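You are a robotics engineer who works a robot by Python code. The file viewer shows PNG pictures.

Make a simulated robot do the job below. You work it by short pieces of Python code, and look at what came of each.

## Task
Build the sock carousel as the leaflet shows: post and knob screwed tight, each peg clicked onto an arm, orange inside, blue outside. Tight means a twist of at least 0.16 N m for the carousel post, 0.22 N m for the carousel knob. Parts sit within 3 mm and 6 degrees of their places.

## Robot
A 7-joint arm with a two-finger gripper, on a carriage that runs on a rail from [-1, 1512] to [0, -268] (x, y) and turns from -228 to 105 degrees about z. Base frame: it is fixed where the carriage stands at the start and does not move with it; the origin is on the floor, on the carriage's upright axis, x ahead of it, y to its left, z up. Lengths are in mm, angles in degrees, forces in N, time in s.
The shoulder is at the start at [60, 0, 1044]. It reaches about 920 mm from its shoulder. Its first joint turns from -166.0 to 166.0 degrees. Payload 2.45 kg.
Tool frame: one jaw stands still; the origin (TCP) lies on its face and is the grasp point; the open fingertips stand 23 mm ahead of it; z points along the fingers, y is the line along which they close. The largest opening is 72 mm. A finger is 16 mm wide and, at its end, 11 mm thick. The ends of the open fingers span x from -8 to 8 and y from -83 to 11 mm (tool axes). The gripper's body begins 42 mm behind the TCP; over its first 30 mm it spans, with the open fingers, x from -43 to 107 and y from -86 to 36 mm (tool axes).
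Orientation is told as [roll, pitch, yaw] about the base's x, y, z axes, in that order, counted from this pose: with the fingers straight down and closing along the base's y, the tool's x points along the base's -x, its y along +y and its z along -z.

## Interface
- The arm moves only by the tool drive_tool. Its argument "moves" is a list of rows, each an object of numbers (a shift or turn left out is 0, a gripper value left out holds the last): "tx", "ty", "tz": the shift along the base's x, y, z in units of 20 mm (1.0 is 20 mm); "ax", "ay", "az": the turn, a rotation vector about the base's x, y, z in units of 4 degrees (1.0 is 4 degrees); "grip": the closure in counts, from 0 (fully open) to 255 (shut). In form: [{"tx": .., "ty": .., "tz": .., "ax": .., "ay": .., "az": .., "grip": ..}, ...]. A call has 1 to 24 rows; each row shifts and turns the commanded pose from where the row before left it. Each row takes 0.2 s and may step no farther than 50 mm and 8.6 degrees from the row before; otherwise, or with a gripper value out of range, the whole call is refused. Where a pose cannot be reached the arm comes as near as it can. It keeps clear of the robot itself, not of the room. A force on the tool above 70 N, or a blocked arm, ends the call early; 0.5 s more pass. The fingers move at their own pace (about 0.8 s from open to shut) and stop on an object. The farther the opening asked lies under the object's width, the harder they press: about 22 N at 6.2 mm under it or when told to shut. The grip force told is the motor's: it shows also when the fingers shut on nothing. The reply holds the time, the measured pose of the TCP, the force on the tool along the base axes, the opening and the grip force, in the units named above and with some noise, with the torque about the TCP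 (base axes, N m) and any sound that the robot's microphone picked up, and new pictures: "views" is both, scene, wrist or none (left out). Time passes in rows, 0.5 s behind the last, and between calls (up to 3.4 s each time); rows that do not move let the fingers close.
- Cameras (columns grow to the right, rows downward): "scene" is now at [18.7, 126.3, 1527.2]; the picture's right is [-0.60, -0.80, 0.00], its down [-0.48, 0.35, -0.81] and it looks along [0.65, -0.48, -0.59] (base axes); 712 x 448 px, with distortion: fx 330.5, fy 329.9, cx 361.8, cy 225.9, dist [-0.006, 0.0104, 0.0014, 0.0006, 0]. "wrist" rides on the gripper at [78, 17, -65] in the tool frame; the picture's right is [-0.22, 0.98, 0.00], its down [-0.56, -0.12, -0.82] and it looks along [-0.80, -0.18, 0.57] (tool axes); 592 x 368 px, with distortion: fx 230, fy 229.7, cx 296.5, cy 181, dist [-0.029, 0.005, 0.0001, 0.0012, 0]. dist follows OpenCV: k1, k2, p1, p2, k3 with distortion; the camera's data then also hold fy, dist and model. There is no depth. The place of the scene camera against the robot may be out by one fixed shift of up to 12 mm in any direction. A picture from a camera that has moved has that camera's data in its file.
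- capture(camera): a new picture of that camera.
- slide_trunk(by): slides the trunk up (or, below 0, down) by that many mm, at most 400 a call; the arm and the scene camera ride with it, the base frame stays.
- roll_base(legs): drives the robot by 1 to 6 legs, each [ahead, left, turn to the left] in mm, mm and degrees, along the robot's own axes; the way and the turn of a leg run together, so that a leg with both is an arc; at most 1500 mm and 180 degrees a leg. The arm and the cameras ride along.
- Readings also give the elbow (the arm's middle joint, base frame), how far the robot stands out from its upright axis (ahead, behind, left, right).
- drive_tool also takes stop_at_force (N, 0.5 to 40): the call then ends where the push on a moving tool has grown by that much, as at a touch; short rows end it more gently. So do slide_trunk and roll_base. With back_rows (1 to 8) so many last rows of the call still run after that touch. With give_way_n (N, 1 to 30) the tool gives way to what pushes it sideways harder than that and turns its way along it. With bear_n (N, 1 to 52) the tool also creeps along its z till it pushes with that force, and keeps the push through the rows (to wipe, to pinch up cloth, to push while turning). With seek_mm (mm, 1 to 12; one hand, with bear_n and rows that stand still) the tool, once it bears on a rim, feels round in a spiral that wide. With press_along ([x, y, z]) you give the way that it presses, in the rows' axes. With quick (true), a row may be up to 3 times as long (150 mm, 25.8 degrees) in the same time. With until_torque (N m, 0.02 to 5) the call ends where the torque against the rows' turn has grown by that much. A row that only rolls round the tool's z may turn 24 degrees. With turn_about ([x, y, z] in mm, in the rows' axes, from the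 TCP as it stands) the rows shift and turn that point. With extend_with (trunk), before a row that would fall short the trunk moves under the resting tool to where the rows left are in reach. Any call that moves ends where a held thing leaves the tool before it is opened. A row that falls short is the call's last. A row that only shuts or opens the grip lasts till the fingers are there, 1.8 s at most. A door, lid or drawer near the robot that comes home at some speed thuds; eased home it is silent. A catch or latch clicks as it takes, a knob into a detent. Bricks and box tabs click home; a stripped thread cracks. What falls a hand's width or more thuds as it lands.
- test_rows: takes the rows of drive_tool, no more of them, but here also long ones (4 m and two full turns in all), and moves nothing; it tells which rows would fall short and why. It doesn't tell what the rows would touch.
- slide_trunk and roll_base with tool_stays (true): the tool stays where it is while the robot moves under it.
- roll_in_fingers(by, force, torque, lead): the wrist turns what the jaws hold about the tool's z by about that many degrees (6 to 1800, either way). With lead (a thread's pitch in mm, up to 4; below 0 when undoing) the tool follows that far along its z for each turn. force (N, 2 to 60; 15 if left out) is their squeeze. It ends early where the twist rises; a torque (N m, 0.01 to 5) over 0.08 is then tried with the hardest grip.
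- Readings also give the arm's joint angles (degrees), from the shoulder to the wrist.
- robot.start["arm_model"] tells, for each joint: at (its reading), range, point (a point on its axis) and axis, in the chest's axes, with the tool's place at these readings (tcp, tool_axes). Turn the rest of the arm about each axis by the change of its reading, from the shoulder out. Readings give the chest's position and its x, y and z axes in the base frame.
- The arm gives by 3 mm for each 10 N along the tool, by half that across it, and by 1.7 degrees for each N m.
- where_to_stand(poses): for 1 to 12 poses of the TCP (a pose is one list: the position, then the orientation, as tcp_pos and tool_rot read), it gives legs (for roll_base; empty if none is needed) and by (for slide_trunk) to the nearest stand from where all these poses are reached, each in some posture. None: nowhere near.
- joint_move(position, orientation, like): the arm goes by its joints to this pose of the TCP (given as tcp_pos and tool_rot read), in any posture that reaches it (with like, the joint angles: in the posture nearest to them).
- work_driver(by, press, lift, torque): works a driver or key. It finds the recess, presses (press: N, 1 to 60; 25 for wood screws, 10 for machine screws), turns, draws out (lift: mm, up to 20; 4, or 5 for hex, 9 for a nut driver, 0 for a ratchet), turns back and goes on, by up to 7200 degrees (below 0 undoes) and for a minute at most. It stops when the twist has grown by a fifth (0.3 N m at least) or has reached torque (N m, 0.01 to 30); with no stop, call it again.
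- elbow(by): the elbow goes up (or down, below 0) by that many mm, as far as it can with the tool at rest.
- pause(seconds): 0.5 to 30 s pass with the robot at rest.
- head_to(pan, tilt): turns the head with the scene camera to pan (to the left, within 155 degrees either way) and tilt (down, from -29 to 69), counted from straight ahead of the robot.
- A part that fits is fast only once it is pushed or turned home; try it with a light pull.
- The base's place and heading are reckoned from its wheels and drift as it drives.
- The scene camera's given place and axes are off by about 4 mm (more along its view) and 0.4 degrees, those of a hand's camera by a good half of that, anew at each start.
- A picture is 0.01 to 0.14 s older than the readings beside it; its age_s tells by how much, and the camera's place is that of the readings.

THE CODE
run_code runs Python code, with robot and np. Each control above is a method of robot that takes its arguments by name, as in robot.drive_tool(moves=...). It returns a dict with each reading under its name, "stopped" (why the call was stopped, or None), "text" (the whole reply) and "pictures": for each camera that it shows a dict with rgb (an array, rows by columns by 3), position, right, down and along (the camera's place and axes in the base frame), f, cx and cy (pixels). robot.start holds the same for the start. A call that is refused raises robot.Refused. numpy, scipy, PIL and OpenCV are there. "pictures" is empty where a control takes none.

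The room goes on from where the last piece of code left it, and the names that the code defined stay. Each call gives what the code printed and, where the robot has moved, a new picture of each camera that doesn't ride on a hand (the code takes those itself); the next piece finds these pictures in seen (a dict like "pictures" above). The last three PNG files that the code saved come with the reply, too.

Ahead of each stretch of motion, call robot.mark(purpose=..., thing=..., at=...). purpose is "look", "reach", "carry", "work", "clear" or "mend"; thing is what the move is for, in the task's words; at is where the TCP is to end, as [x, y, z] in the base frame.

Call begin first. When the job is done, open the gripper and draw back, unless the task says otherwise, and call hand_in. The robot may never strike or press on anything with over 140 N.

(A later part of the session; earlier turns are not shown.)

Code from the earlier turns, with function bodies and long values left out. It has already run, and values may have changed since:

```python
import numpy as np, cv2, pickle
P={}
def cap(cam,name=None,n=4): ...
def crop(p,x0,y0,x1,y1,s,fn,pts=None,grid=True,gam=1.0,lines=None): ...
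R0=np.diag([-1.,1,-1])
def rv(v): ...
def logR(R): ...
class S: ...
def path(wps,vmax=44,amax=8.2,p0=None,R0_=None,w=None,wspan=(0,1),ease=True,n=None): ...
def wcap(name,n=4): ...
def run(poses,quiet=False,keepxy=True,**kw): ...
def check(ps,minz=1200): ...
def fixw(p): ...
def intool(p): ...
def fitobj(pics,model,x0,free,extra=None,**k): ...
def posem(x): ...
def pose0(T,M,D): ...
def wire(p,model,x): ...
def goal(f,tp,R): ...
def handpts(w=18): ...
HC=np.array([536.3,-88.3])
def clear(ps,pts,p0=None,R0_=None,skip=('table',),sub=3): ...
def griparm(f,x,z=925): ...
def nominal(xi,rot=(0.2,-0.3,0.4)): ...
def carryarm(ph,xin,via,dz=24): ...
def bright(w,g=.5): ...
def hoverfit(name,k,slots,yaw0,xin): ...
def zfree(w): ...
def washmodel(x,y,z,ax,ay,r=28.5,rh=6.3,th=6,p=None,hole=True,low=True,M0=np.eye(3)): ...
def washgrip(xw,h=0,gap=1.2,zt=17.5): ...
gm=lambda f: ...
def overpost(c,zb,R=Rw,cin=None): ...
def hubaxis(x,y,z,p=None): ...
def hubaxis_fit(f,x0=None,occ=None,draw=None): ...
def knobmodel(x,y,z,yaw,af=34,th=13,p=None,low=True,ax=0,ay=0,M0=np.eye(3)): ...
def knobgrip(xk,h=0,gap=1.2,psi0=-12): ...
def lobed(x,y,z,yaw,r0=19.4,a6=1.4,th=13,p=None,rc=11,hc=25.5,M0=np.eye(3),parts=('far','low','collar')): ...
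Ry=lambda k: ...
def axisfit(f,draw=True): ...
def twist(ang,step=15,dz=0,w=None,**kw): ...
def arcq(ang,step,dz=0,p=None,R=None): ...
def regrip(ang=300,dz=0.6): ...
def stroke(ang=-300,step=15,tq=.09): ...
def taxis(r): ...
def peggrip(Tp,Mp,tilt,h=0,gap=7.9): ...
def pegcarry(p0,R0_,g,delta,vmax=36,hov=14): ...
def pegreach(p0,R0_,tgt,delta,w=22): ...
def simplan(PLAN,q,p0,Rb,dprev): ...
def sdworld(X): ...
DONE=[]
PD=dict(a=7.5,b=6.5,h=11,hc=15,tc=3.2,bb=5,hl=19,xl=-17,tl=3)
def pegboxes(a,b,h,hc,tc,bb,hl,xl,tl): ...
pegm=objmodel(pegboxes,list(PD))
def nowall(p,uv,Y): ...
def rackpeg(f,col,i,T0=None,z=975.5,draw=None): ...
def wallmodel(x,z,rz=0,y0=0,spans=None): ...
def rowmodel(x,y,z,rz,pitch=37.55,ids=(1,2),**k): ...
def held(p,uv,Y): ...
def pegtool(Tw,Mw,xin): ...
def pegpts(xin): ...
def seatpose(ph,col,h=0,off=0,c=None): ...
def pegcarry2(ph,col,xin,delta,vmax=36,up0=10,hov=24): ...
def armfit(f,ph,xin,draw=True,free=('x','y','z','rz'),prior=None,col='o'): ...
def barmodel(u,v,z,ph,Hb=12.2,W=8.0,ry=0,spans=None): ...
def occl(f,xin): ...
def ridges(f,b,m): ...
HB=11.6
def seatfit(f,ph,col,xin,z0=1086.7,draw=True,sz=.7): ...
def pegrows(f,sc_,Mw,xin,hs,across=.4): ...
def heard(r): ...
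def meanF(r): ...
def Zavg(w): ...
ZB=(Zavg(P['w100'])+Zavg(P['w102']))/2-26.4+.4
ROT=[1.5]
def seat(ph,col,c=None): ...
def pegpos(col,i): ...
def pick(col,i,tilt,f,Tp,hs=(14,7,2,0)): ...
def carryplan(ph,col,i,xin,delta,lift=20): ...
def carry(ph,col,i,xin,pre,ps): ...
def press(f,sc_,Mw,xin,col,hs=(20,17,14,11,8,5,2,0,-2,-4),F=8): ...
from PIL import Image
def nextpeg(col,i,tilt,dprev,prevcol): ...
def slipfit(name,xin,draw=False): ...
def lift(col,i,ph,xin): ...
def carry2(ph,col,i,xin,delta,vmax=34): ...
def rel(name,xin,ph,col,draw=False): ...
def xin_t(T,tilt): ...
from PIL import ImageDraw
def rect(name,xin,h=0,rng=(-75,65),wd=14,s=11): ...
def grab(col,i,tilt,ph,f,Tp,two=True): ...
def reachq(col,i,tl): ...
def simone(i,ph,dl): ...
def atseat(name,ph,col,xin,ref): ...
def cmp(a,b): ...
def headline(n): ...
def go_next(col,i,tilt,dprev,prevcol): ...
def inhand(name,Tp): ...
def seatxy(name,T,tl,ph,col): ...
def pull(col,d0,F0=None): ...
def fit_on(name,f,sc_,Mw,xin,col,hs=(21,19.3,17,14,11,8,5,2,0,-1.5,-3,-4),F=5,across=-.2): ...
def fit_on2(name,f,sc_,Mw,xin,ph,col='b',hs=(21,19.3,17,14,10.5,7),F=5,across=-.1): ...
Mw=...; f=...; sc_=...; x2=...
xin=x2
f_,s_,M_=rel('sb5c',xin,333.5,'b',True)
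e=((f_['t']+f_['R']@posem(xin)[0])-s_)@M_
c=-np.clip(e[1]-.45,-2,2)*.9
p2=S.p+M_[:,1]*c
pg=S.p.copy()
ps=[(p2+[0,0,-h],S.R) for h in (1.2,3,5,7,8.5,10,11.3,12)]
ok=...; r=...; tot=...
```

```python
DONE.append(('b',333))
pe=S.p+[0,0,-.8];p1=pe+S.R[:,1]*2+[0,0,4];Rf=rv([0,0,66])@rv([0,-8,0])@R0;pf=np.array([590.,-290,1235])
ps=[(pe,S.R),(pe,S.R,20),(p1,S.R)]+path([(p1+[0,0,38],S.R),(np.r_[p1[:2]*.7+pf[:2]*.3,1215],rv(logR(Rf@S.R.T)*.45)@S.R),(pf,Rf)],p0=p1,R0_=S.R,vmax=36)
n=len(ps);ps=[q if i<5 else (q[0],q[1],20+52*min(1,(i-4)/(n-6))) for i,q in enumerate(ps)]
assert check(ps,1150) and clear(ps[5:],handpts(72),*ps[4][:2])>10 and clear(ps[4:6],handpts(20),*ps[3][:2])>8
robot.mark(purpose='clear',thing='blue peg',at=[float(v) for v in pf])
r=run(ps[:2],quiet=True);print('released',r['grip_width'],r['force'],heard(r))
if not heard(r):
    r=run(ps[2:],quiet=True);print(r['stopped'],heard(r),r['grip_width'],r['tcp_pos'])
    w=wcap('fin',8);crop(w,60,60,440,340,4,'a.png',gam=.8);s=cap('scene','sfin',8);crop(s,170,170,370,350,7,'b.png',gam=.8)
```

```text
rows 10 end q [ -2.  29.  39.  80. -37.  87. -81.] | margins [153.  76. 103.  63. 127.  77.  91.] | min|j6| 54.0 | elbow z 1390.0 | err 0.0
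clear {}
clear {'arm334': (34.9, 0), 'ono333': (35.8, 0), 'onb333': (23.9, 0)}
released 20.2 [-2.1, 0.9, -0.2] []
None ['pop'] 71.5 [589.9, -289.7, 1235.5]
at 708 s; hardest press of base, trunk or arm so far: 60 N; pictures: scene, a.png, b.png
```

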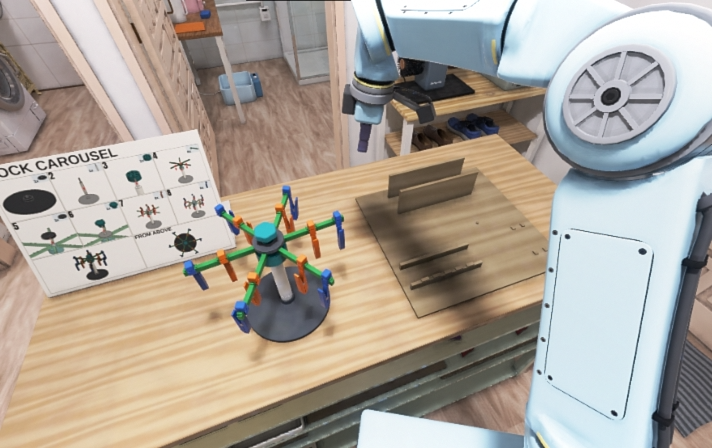

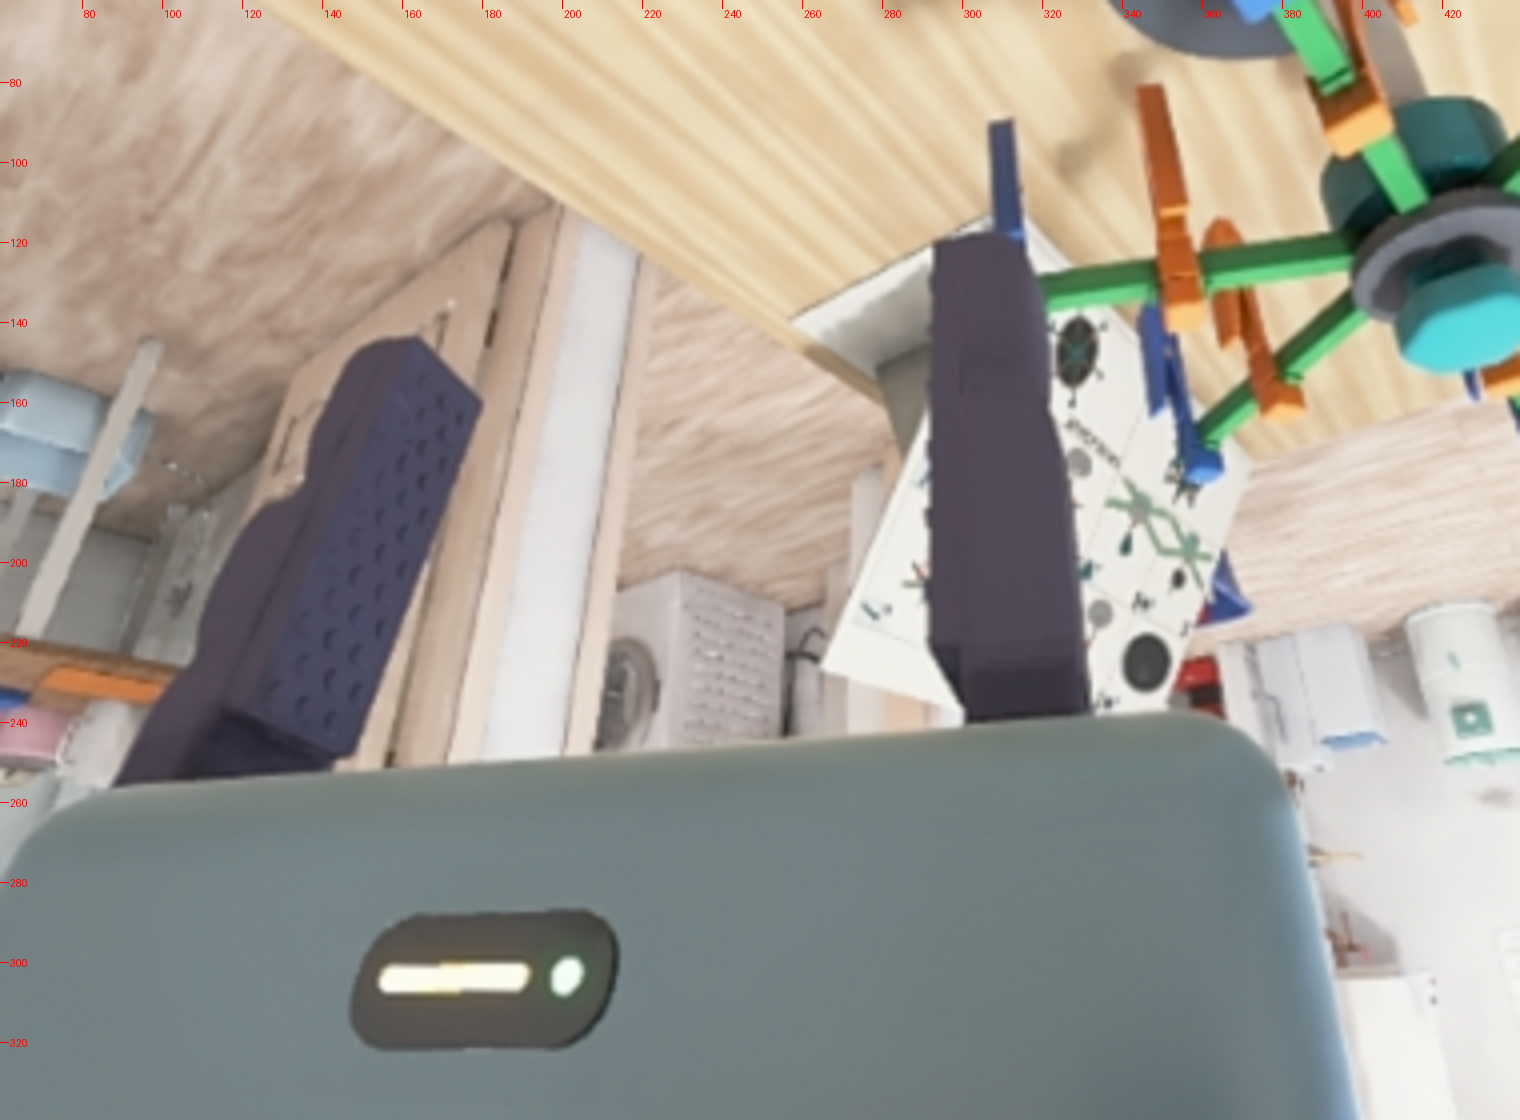

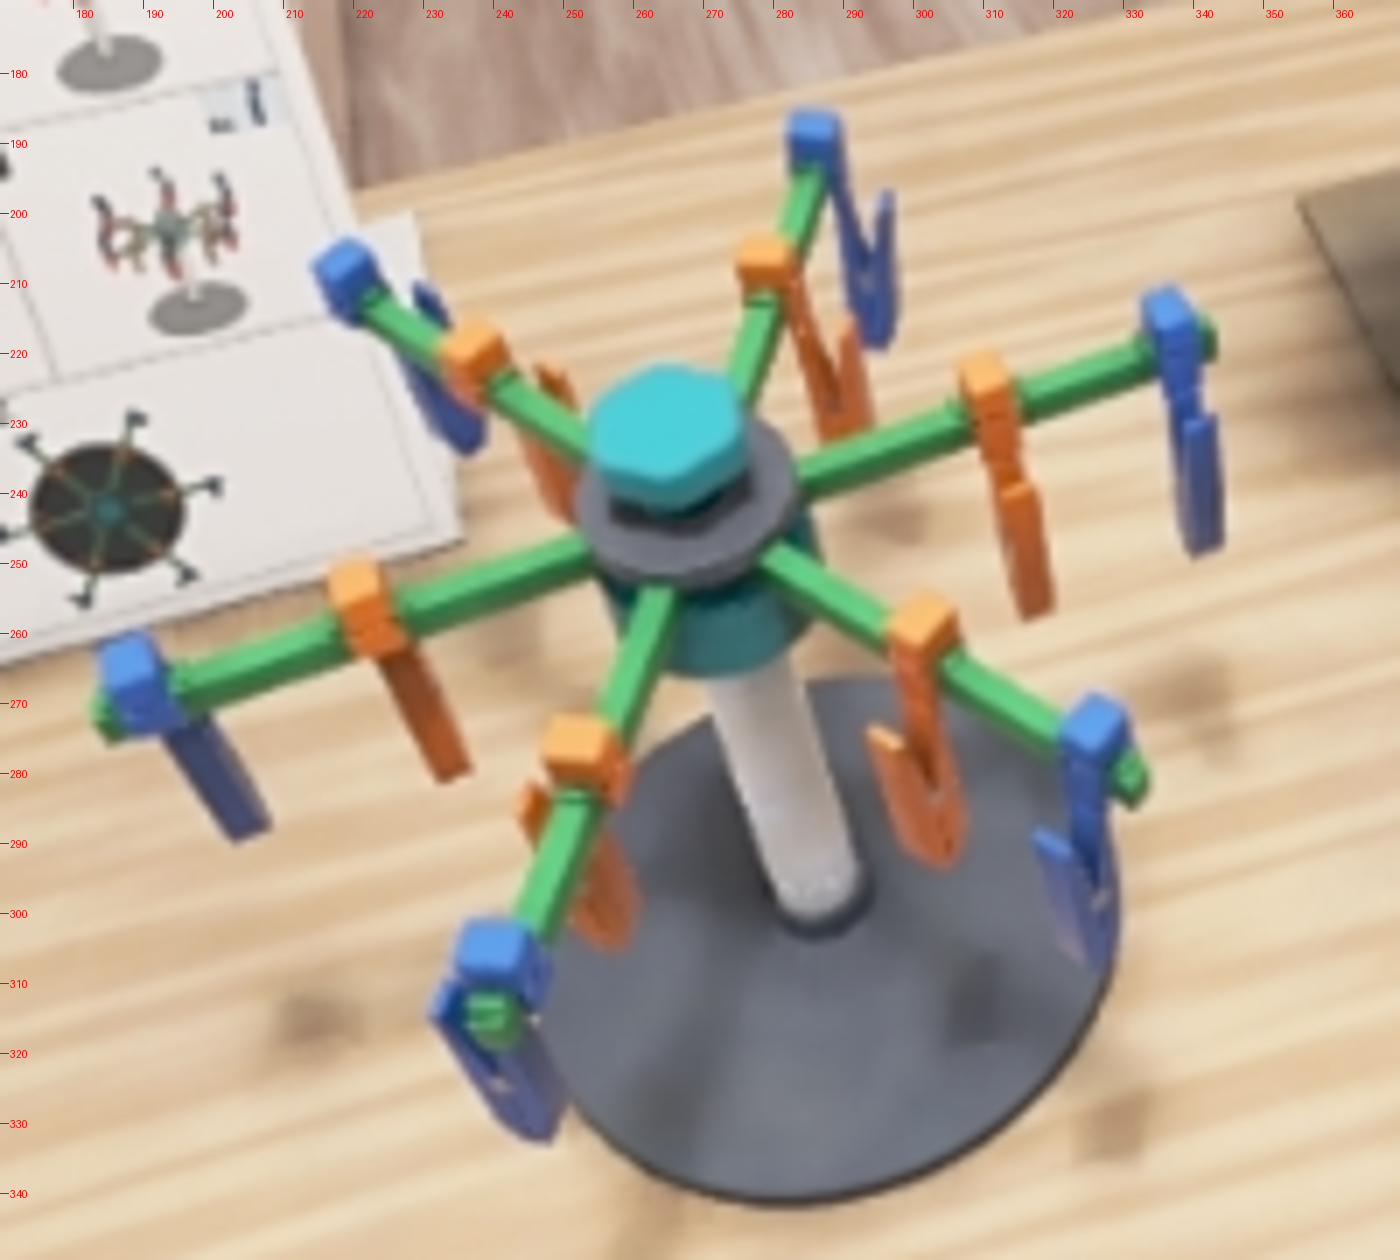

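```python
print([(l['text'].split('\n')[0][7:],heard(l)) for l in S.log if heard(l)][-32:])
ROT[0]=1.7;T,M=seat(333,'b');T=T+M@[1.5,0,0];hv=peggrip(T,M,4,h=22,gap=8.2)
ps=path([(np.r_[S.p[:2]*.35+hv[0][:2]*.65,1205],rv(logR(hv[1]@S.R.T)*.65)@S.R),(hv[0]+[0,0,18],hv[1]),hv],w=21,wspan=(0,.7),vmax=38)
assert check(ps,1150) and clear(ps[:-3],handpts(72))>8 and clear(ps[-3:],handpts(21),*ps[-4][:2])>8
robot.mark(purpose='mend',thing='blue peg',at=[float(v) for v in hv[0]-[0,0,22]])
r=run(ps,quiet=True);print(r['stopped'],heard(r),r['grip_width'])
def onarm(name,T,M,draw=True):
    w=wcap(name,8);f=fixw(w);f['gw']=w['gw'];Mw=M@rv([0,0,90]);zb=ZB-.4+f['t'][2]-Zavg(w)
    x_=pose0(np.r_[T[:2],zb],Mw,PD);x_,e=fitobj([f],pegm,x_,['x','y'],rng=(5,3,2),extra=nowall,verbose=False,minstr=2,chan=[0,1,-1]);x_,e=fitobj([f],pegm,x_,['x','y'],rng=(1.5,1.2,1),extra=nowall,minstr=2)
    if draw: crop(f,230,10,420,170,7,'a.png',gam=.7,lines=wire(f,pegm,x_))
    Tp=posem(x_)[0];xh=pose0(f['R'].T@(Tp-f['t']),f['R'].T@Mw,PD);s_,M_=seatfit(f,334.5,'b',xh,z0=zb-HB-.3,draw=False);return f,Tp,s_,M_
f,Tp,s_,M_=onarm('m333',T,M)
```

```text
[('293.6', ['thud']), ('475.4', ['snap']), ('476.4', ['pop']), ('479.1', ['snap']), ('486.4', ['pop']), ('497.3', ['snap']), ('515.5', ['snap']), ('518.0', ['pop']), ('533.0', ['snap']), ('541.7', ['snap']), ('542.6', ['pop']), ('545.1', ['snap']), ('566.1', ['snap']), ('583.8', ['snap']), ('601.9', ['snap']), ('626.5', ['snap']), ('644.6', ['snap']), ('663.4', ['snap']), ('682.1', ['snap']), ('700.2', ['snap']), ('700.8', ['pop']), ('704.3', ['snap']), ('708.2', ['pop'])]
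rows 7 end q [-25.  43.  34.  68. -45.  85. -62.] | margins [139.  75. 109.  64. 118.  74.  93.] | min|j6| 85.0 | elbow z 1379.0 | err 0.0
clear {}
clear {'arm334': (24.0, 2), 'ono333': (29.5, 2), 'onb333': (13.4, 2)}
None [] 20.3
{'x': 658.39, 'y': -146.23} med 0.18 n 69
{'u': 0.87, 'v': -0.37, 'z': 1086.47, 'ph': 334.78, 'Hb': 11.6} Hb fit 11.74 ridges [ 0.09 -0.09]
  peg in seat frame (across, inward, up) [-0.02 -0.27  0.52] [ 0.  -0.  -0.1]
at 710 s; hardest press of base, trunk or arm so far: 60 N; pictures: scene, a.png
```

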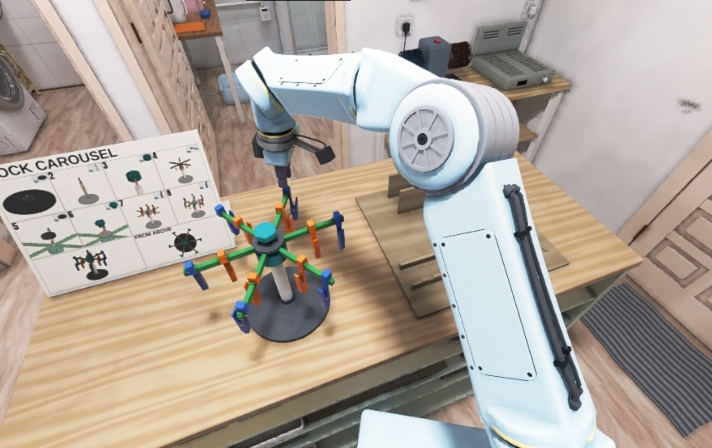

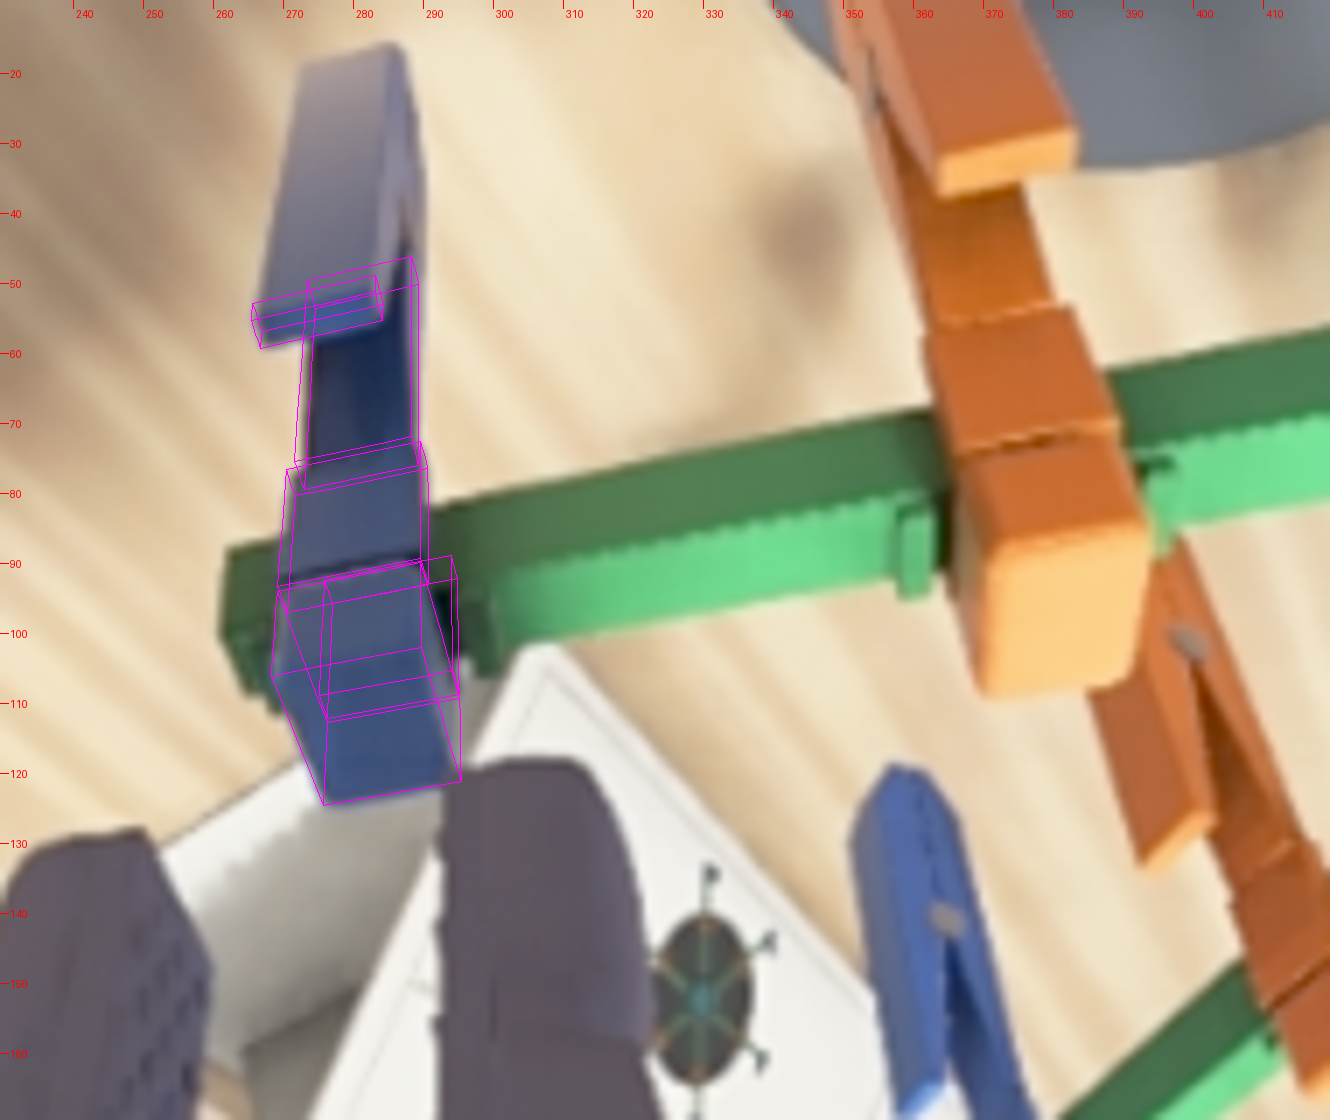

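```python
for l in S.log:
    t=float(l['text'].split('\n')[0][7:])
    if 474<t<490: print(t,l['tcp_pos'],meanF(l),l['grip_width'],heard(l))
ROT[0]=2.0;T9,M9=seat(93,'o');T9=T9+M9@[1.2,-1.2,0];hv=peggrip(T9,M9,0,h=22,gap=8.2)
p0,Rb=S.p.copy(),S.R.copy();Rk=lambda k:rv(logR(hv[1]@(rv([0,0,120])@Rb).T)*k)@rv([0,0,120*k])@Rb
mid=np.r_[HC+rv([0,0,34])[:2,:2]@[105,0],1168]
ps=path([(mid,Rk(.5)),(hv[0]+[3,0,10],Rk(.93)),hv],vmax=38)
print(check(ps,1150),clear(ps,handpts(21)),clear([peggrip(T9,M9,0,h=-3,gap=7)],handpts(21)[handpts(21)[:,1]<-25],*hv))
```

```text
475.4 [531.2, -11.7, 1125.1] [ 1.3 -1.6  1. ] 10.9 ['snap']
476.4 [532.8, -10.8, 1128.1] [ 0.37 -1.38 -0.17] 10.9 ['pop']
477.0 [529.8, -11.4, 1134.9] [-0.5 -0.7  0.3] 10.9 []
479.1 [532.4, -12.0, 1125.3] [ 0.  -0.7  3.1] 10.9 ['snap']
479.8 [532.6, -11.9, 1125.4] [-0.86 -2.61  1.01] 10.9 []
480.5 [532.7, -12.1, 1125.8] [-0.14 -1.29 -1.92] 10.9 []
481.1 [532.1, -11.9, 1125.1] [ 0.03 -1.   -0.85] 19.9 []
486.4 [690.8, -467.8, 1077.6] [-1.1  0.1  0. ] 19.9 ['pop']
487.2 [700.0, -491.9, 1023.0] [ 0.1 -0.4 -0.1] 19.9 []
488.5 [700.7, -491.1, 1001.5] [-0.1 -0.1 -0.3] 19.9 []
489.1 [700.7, -491.1, 1001.5] [ 0.08  0.18 -0.23] 10.8 []
rows 16 end q [ -28.   41.   54.   84.  -59.   86. -154.] | margins [130.  71.  93.  57. 105.  68.  18.] | min|j6| 86.0 | elbow z 1359.0 | err 0.0
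clear {'hub': (37.0, 15), 'knob': (39.6, 13), 'arm34': (44.0, 5), 'arm94': (24.0, 15), 'arm334': (24.6, 0), 'ono93': (13.7, 15), 'ono33': (33.2, 10), 'ono333': (25.1, 1), 'onb93': (22.6, 15), 'onb33': (35.2, 9), 'onb333': (14.3, 0)}
clear {'arm94': (-1.0, 0), 'ono93': (14.8, 0), 'onb93': (16.8, 0)}
True 13.7 -1.0
at 710 s; hardest press of base, trunk or arm so far: 60 N; pictures: none, as the robot has not moved
```

```python
robot.mark(purpose='mend',thing='orange peg',at=[float(v) for v in hv[0]-[0,0,22]])
r=run(ps,quiet=True);print(r['stopped'],heard(r),r['grip_width'])
def onarm(name,T,M,ph,col,draw=True):
    w=wcap(name,8);f=fixw(w);f['gw']=w['gw'];Mw=M@rv([0,0,90]);zb=ZB-.4+f['t'][2]-Zavg(w)
    x_=pose0(np.r_[T[:2],zb],Mw,PD);x_,e=fitobj([f],pegm,x_,['x','y'],rng=(5,3,2),extra=nowall,verbose=False,minstr=2,chan=[0,1,-1] if col=='b' else [1,-1,0]);x_,e=fitobj([f],pegm,x_,['x','y'],rng=(1.5,1.2,1),extra=nowall,minstr=2)
    if draw: crop(f,170,10,380,170,7,'a.png',gam=.7,lines=wire(f,pegm,x_))
    Tp=posem(x_)[0];xh=pose0(f['R'].T@(Tp-f['t']),f['R'].T@Mw,PD);s_,M_=seatfit(f,ph,col,xh,z0=zb-HB-.3,draw=False);return f,Tp,s_,M_
f,Tp,s_,M_=onarm('m93',T9,M9,95,'o')
```

```text
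None [] 20.3
{'x': 530.03, 'y': -7.99} med 0.17 n 69
{'u': -0.85, 'v': -2.03, 'z': 1087.36, 'ph': 95.55, 'Hb': 11.6} Hb fit 11.66 ridges [-0.13  0.13]
  peg in seat frame (across, inward, up) [ 0.5  -0.39 -0.17] [-0.   0.  -0.6]
at 714 s; hardest press of base, trunk or arm so far: 60 N; pictures: scene, a.png
```

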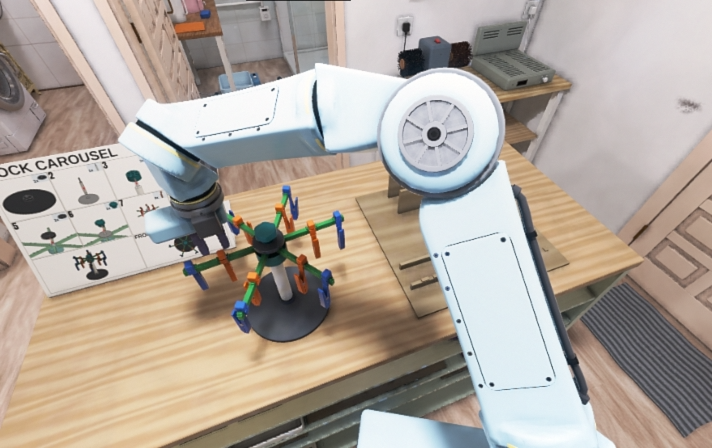

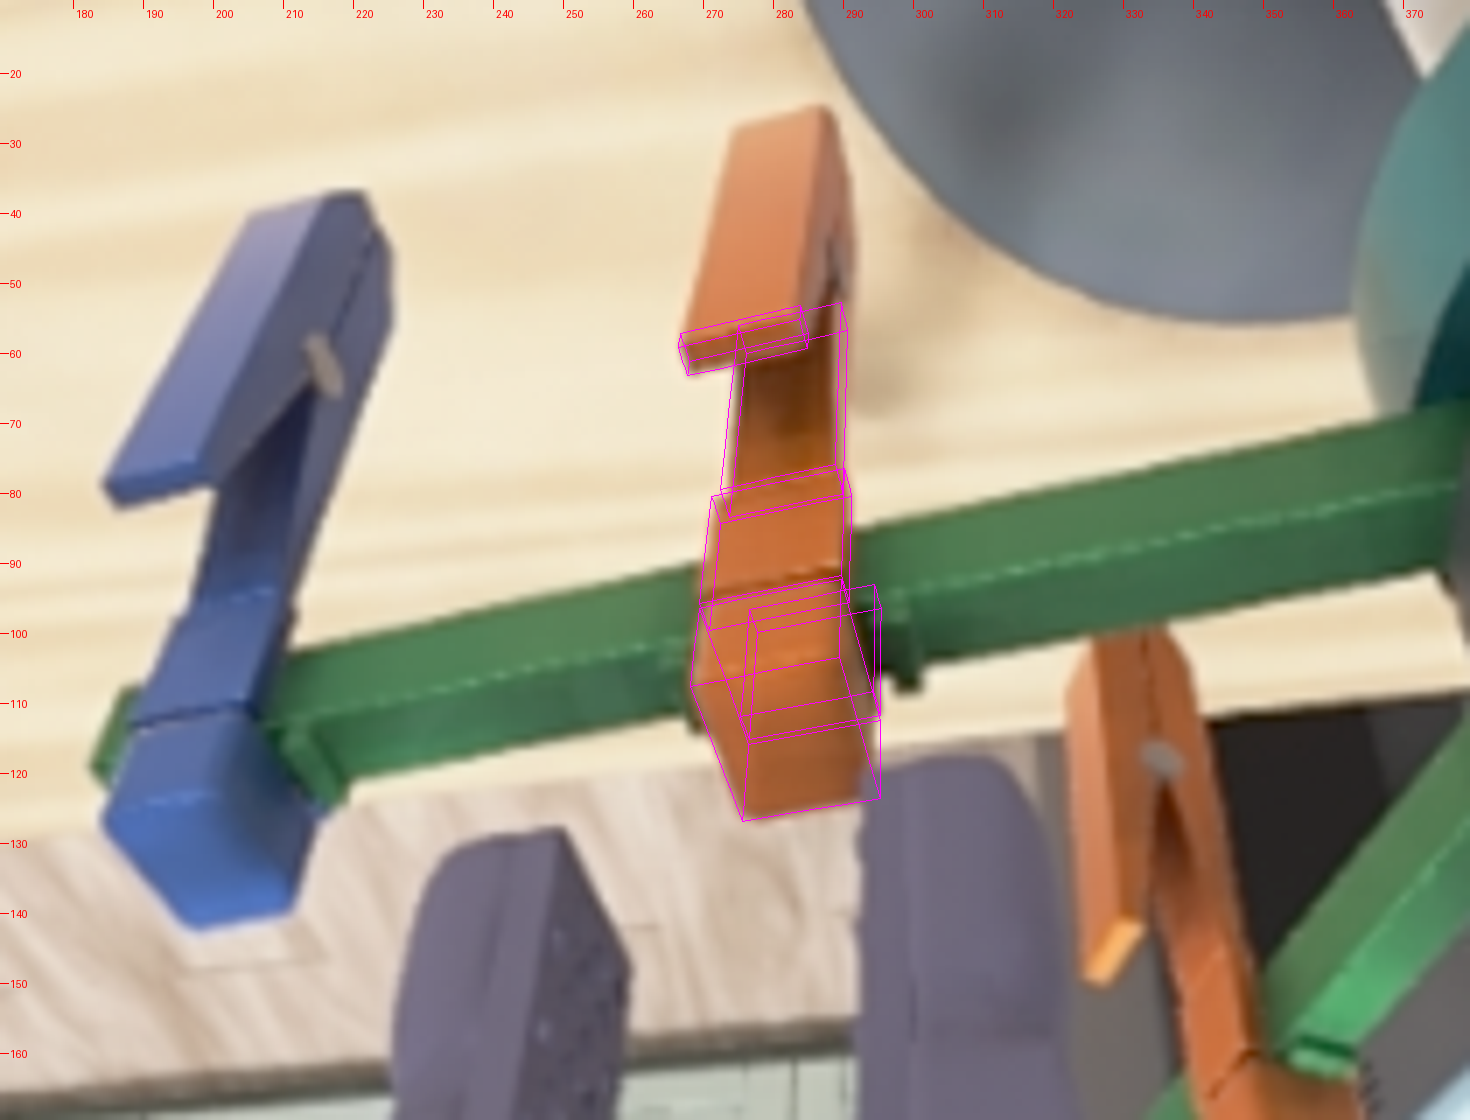

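```python
def regrip(f,Tp,M_,tilt):
    ps=[goal(f,*peggrip(Tp,M_@rv([0,0,-90]),tilt,h=h,gap=g)) for h,g in ((12,7.4),(6,7.2),(2,6.8),(.4,6.5))]
    r=run(ps,quiet=True,stop_at_force=3);print(r['stopped'],r['force'],heard(r))
    if r['stopped']: return None
    r=run([(S.p,S.R,0)],quiet=True);print('closed',r['grip_width'],r['force'],heard(r));H=heard(r)
    pg=S.p.copy();r=run([(pg+[0,0,-h],S.R) for h in (1,2,3,3.8)],quiet=True,stop_at_force=5);print('press',r['stopped'],r['force'],heard(r),S.p-pg)
    return r,H+heard(r)
r,H=regrip(f,Tp,M_,0);print(H)
w=wcap('m93b',8);o=rel('m93b',xin_t((0,-5.3,26.6),0),94,'o',True)
```

```text
None [1.1, -0.6, -0.1] []
closed 11.1 [-1.1, 2.0, 1.3] []
press stopped in row 4: the force on the tool changed by as much as was asked; the commanded pose now lies on the row's line, as far along as the tool got [0.0, 0.7, 1.5] [] [ 0.    0.   -1.92]
[]
m93b in hand [-0.03 -5.65 26.6 ]
{'u': 0.58, 'v': -1.49, 'z': 1088.01, 'ph': 95.42, 'Hb': 11.6} Hb fit 11.73 ridges [-0.]
  peg in seat frame (across, inward, up) [ 0.78  0.63 -0.65] [0.2 0.4 0.2]
at 717 s; hardest press of base, trunk or arm so far: 60 N; pictures: scene, a.png
```

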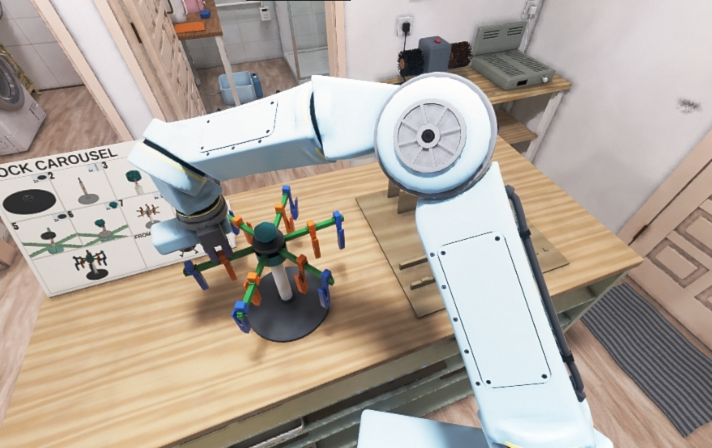

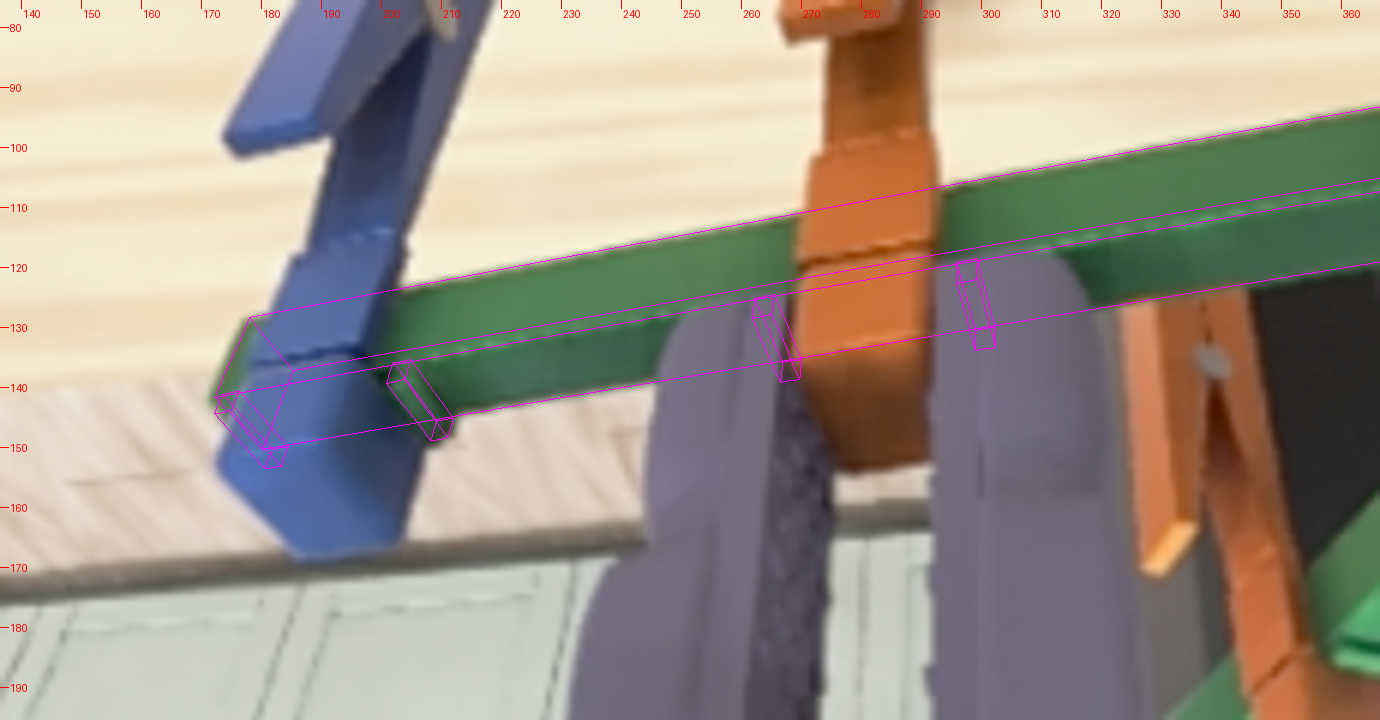

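```python
def repress(name,xin,ph,col,aim=.25):
    pg=S.p.copy();r=run([(pg+[0,0,h],S.R) for h in (2.5,6,10,12,10,7.5)],quiet=True);print(r['stopped'],r['force'],heard(r))
    w=wcap(name+'c',8);f_,s_,M_=rel(name+'c',xin,ph,col,True)
    e=((f_['t']+f_['R']@posem(xin)[0])-s_)@M_;c=-np.clip(e[1]-aim,-1.5,1.5)*.8;print('along error',round(e[1],2),'up',round(e[2],2),headline(name+'c'))
    p2=S.p+M_[:,1]*c;pg=S.p.copy();ps=[(p2+[0,0,-h],S.R) for h in (1.2,3,5,7,8.5,10,11,12)]
    r=run(ps,quiet=True,stop_at_force=6);print(r['stopped'],r['force'],heard(r),S.p-pg)
    w=wcap(name+'d',8);o=rel(name+'d',xin,ph,col,True);return r
xin=xin_t((0,-5.5,26.2),0);print(headline('m93b'))
r=repress('m93',xin,94,'o')
```

```text
117.8
None [-0.1, -0.6, -1.0] []
m93c in hand [-0.24 -5.76 26.2 ]
{'u': -0.31, 'v': -2.57, 'z': 1086.49, 'ph': 95.34, 'Hb': 11.6} Hb fit 11.67 ridges [0.]
  peg in seat frame (across, inward, up) [0.69 0.98 5.93] [0.3 0.5 0.4]
along error 1.24 up 5.93 117.7
stopped in row 8: the force on the tool changed by as much as was asked; the commanded pose now lies on the row's line, as far along as the tool got [0.1, 0.0, 2.1] [] [-0.07  0.79 -6.5 ]
m93d in hand [-0.24 -5.7  26.2 ]
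{'u': -0.2, 'v': -1.72, 'z': 1086.65, 'ph': 94.92, 'Hb': 11.6} Hb fit 11.69 ridges [0.]
  peg in seat frame (across, inward, up) [ 1.37 -0.16 -0.73] [0.2 0.4 0.7]
at 721 s; hardest press of base, trunk or arm so far: 60 N; pictures: scene, a.png
```

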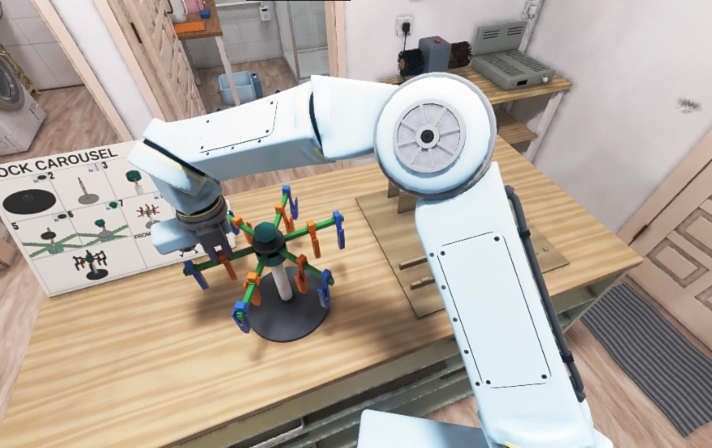

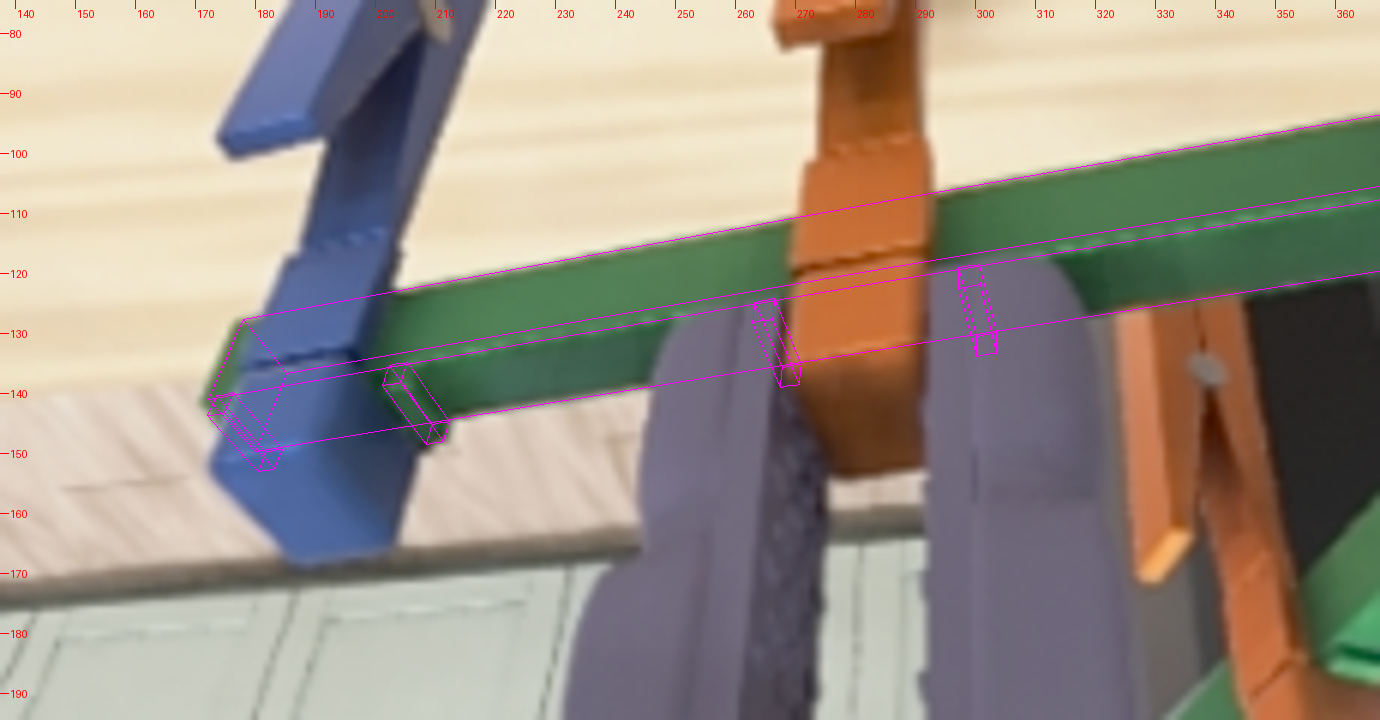

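```python
for n in ('so1b','m33p','m93b','m93c','m93d'):
    fi=intool(P[n]);fi['gw']=P[n]['gw'];print(n,headline(n),end=' ')
    x3,e=fitobj([fi],pegm,xin_t((0,-5.3,26),0),['x','y','z'],extra=held,minstr=2,rng=(2,1.2,1))
L=[('so1b',(-.03,-5.39,26.05),0),('m33p',(-.13,-5.5,26.5),0),('m93b',(.2,-5.5,25.7),0),('m93d',(.2,-5.5,25.7),0)]
ims=[rect(n,xin_t(T,tl)) for n,T,tl in L]
o_=Image.new('RGB',(ims[0].size[0],sum(i.size[1] for i in ims)));[o_.paste(im,(0,im.size[1]*i)) for i,im in enumerate(ims)];o_.save('a.png')
ims=[Image.fromarray(P[k]['rgb'][10:170,235:330].astype(np.uint8)).resize((570,960),Image.BICUBIC) for k in ('so1b','m33p','m93d')]
o=Image.new('RGB',(1710,960));[o.paste(im,(570*i,0)) for i,im in enumerate(ims)];o=o.point(lambda v:255*(v/255)**.65);d=ImageDraw.Draw(o)
for y in range(0,960,60): d.line([(0,y),(1710,y)],fill=(255,0,255))
o.save('b.png')
for n in ('so1b','m33p','m93b','m93d'): print(n,round(Zavg(P[n]),2))
```

```text
so1b 118.2 {'x': 0.58, 'y': -5.17, 'z': 25.15} med 0.23 n 56
m33p 116.6 {'x': 1.4, 'y': -4.93, 'z': 24.73} med 0.28 n 57
m93b 117.8 {'x': 1.07, 'y': -5.32, 'z': 24.14} med 0.21 n 57
m93c 117.7 {'x': 1.19, 'y': -5.31, 'z': 23.97} med 0.17 n 57
m93d 117.6 {'x': 0.94, 'y': -5.36, 'z': 24.29} med 0.24 n 58
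so1b 1124.14
m33p 1124.64
m93b 1124.26
m93d 1123.78
at 721 s; hardest press of base, trunk or arm so far: 60 N; pictures: a.png, b.png
```

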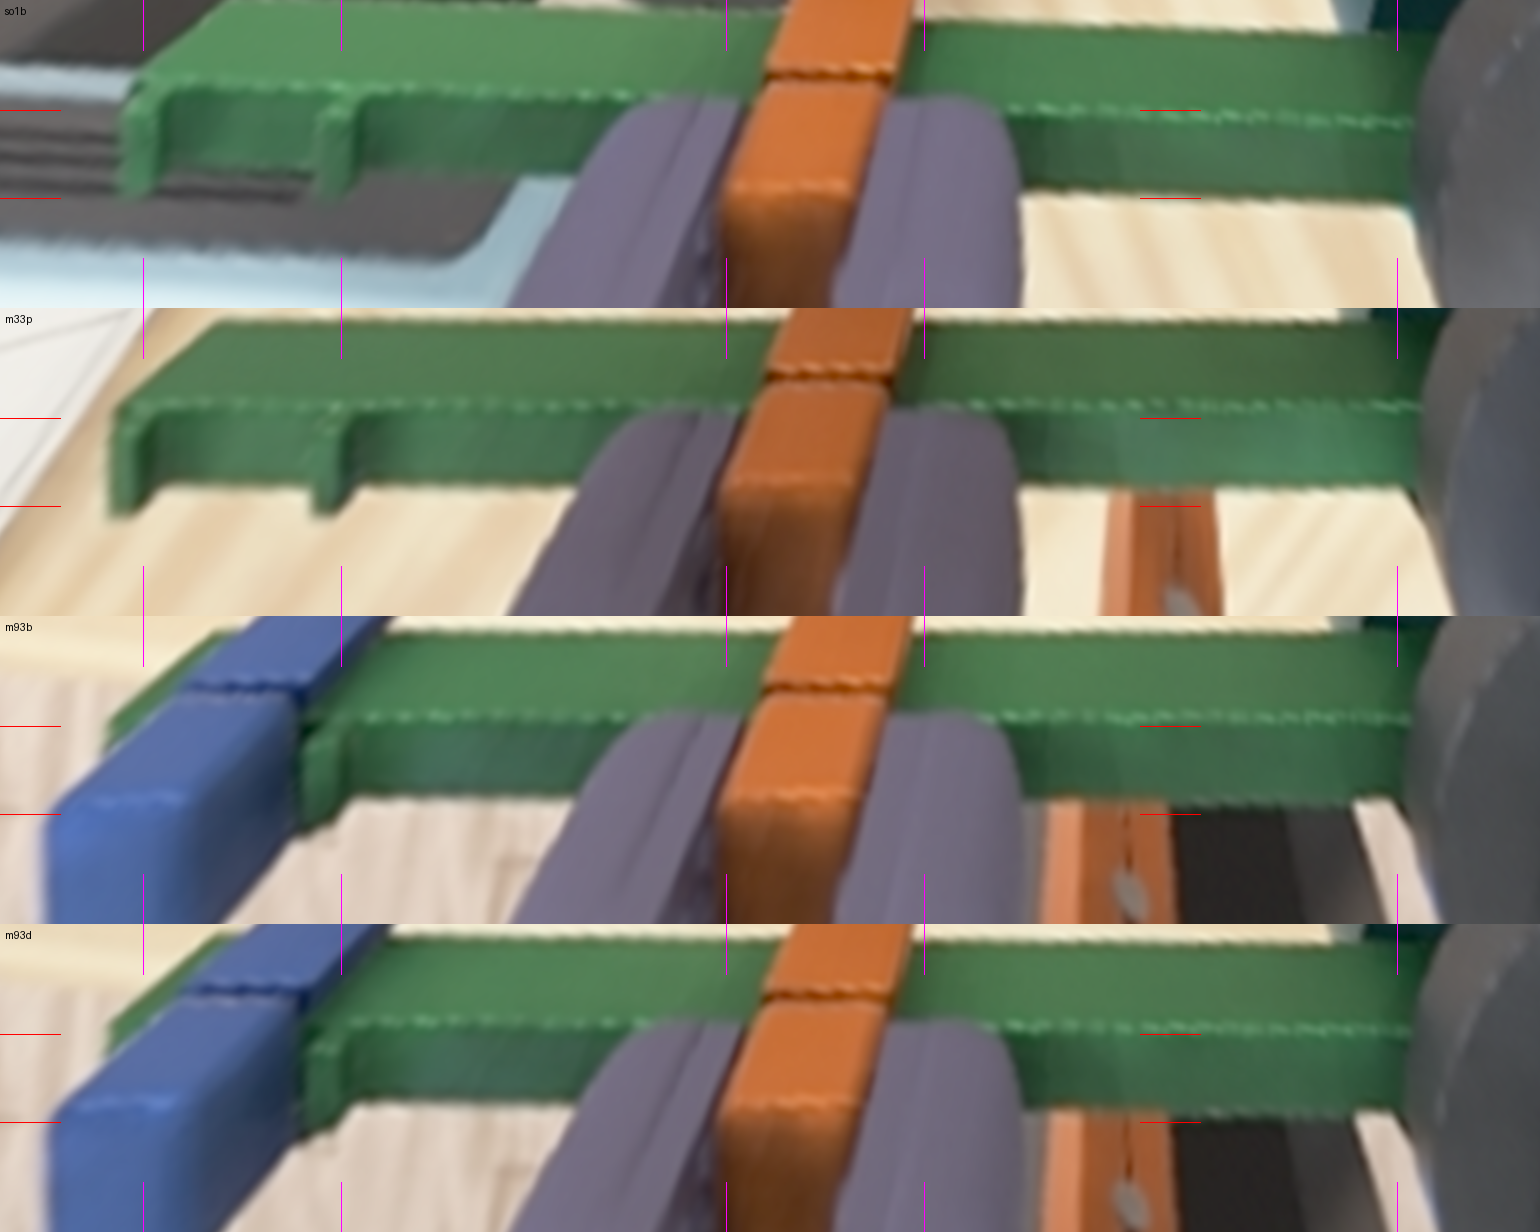

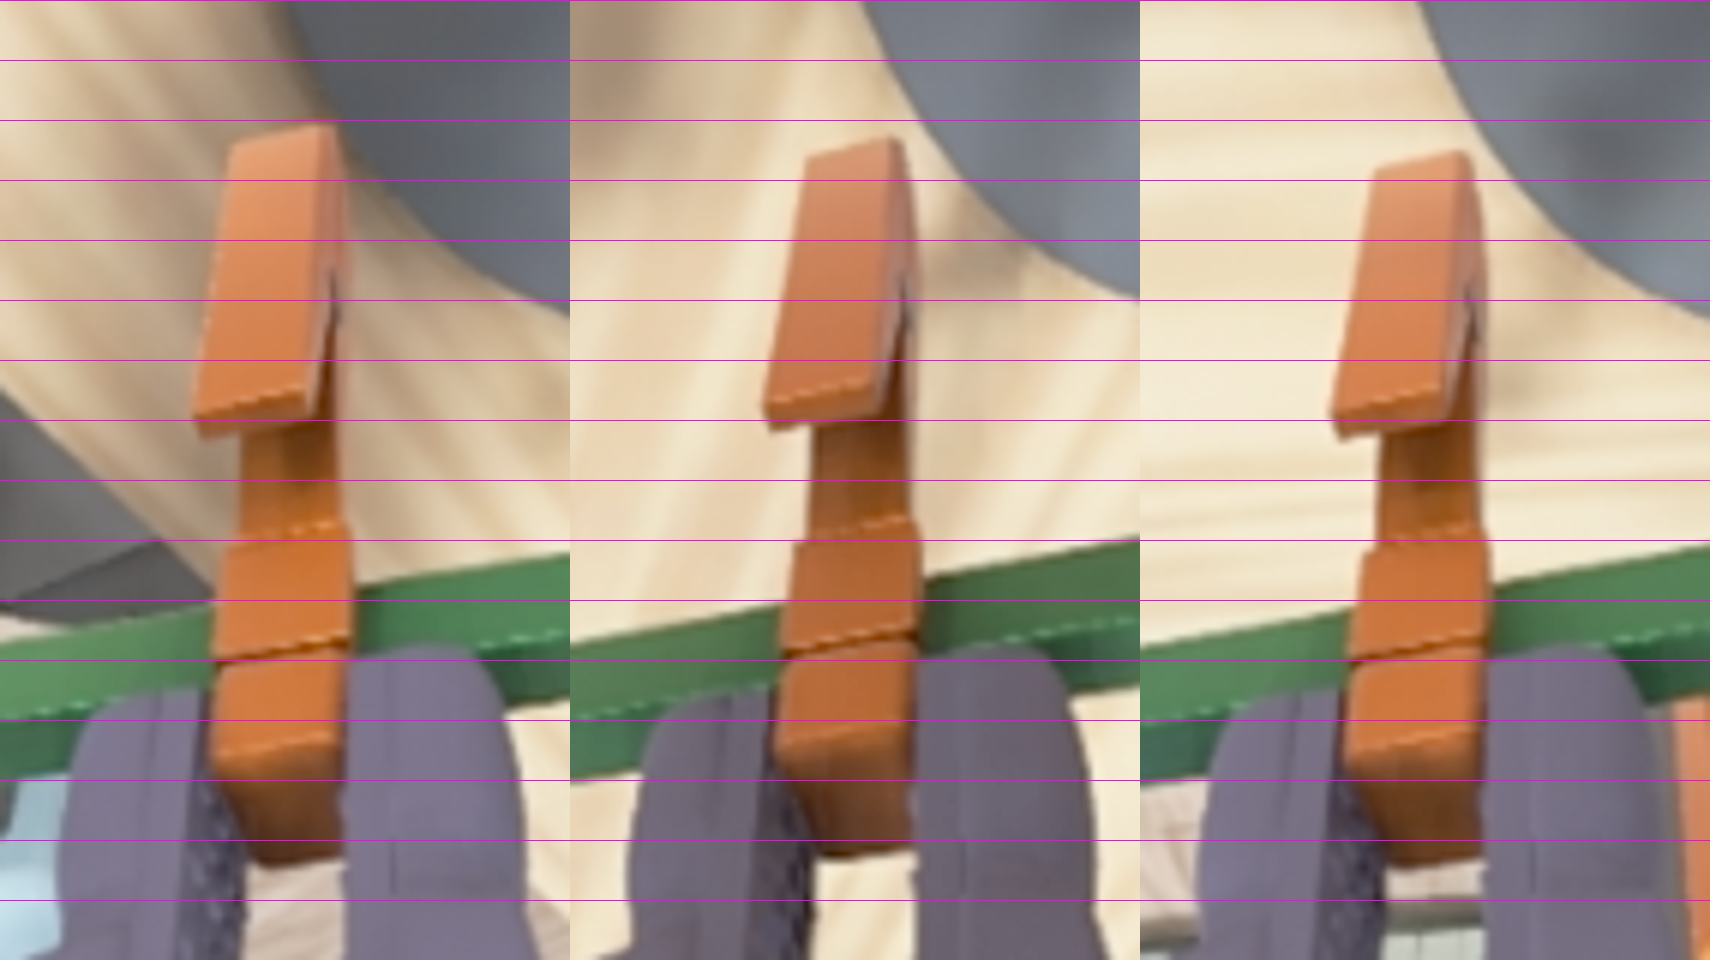

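```python
p0=S.p.copy();y=S.R[:,1]
r=run([(p0+[0,0,.5],S.R,17)],quiet=True);print(r['grip_width'],r['force'],heard(r))
r=run([(p0+y*1.2+[0,0,1],S.R),(p0+y*.7+[0,0,2.5],S.R),(p0+y*.5+[0,0,2.5],S.R,0)],quiet=True);print(r['grip_width'],r['force'],heard(r))
w=wcap('m93e',8);fi=intool(w);fi['gw']=w['gw'];x3,e=fitobj([fi],pegm,xin_t((0,-5.3,27.5),0),['x','y','z'],extra=held,minstr=2,rng=(2,1.2,1));print(headline('m93e'),Zavg(w))
ims=[Image.fromarray(P[k]['rgb'][10:170,235:330].astype(np.uint8)).resize((570,960),Image.BICUBIC) for k in ('so1b','m93d','m93e')]
o=Image.new('RGB',(1710,960));[o.paste(im,(570*i,0)) for i,im in enumerate(ims)];o=o.point(lambda v:255*(v/255)**.65);d=ImageDraw.Draw(o)
for y_ in range(0,960,60): d.line([(0,y_),(1710,y_)],fill=(255,0,255))
o.save('b.png')
```

```text
16.8 [1.1, 0.5, 1.1] []
11.2 [0.3, -0.1, -1.2] ['snap']
{'x': 0.56, 'y': -5.66, 'z': 26.47} med 0.23 n 55
115.4 1125.183218722735
at 723 s; hardest press of base, trunk or arm so far: 60 N; pictures: scene, b.png
```

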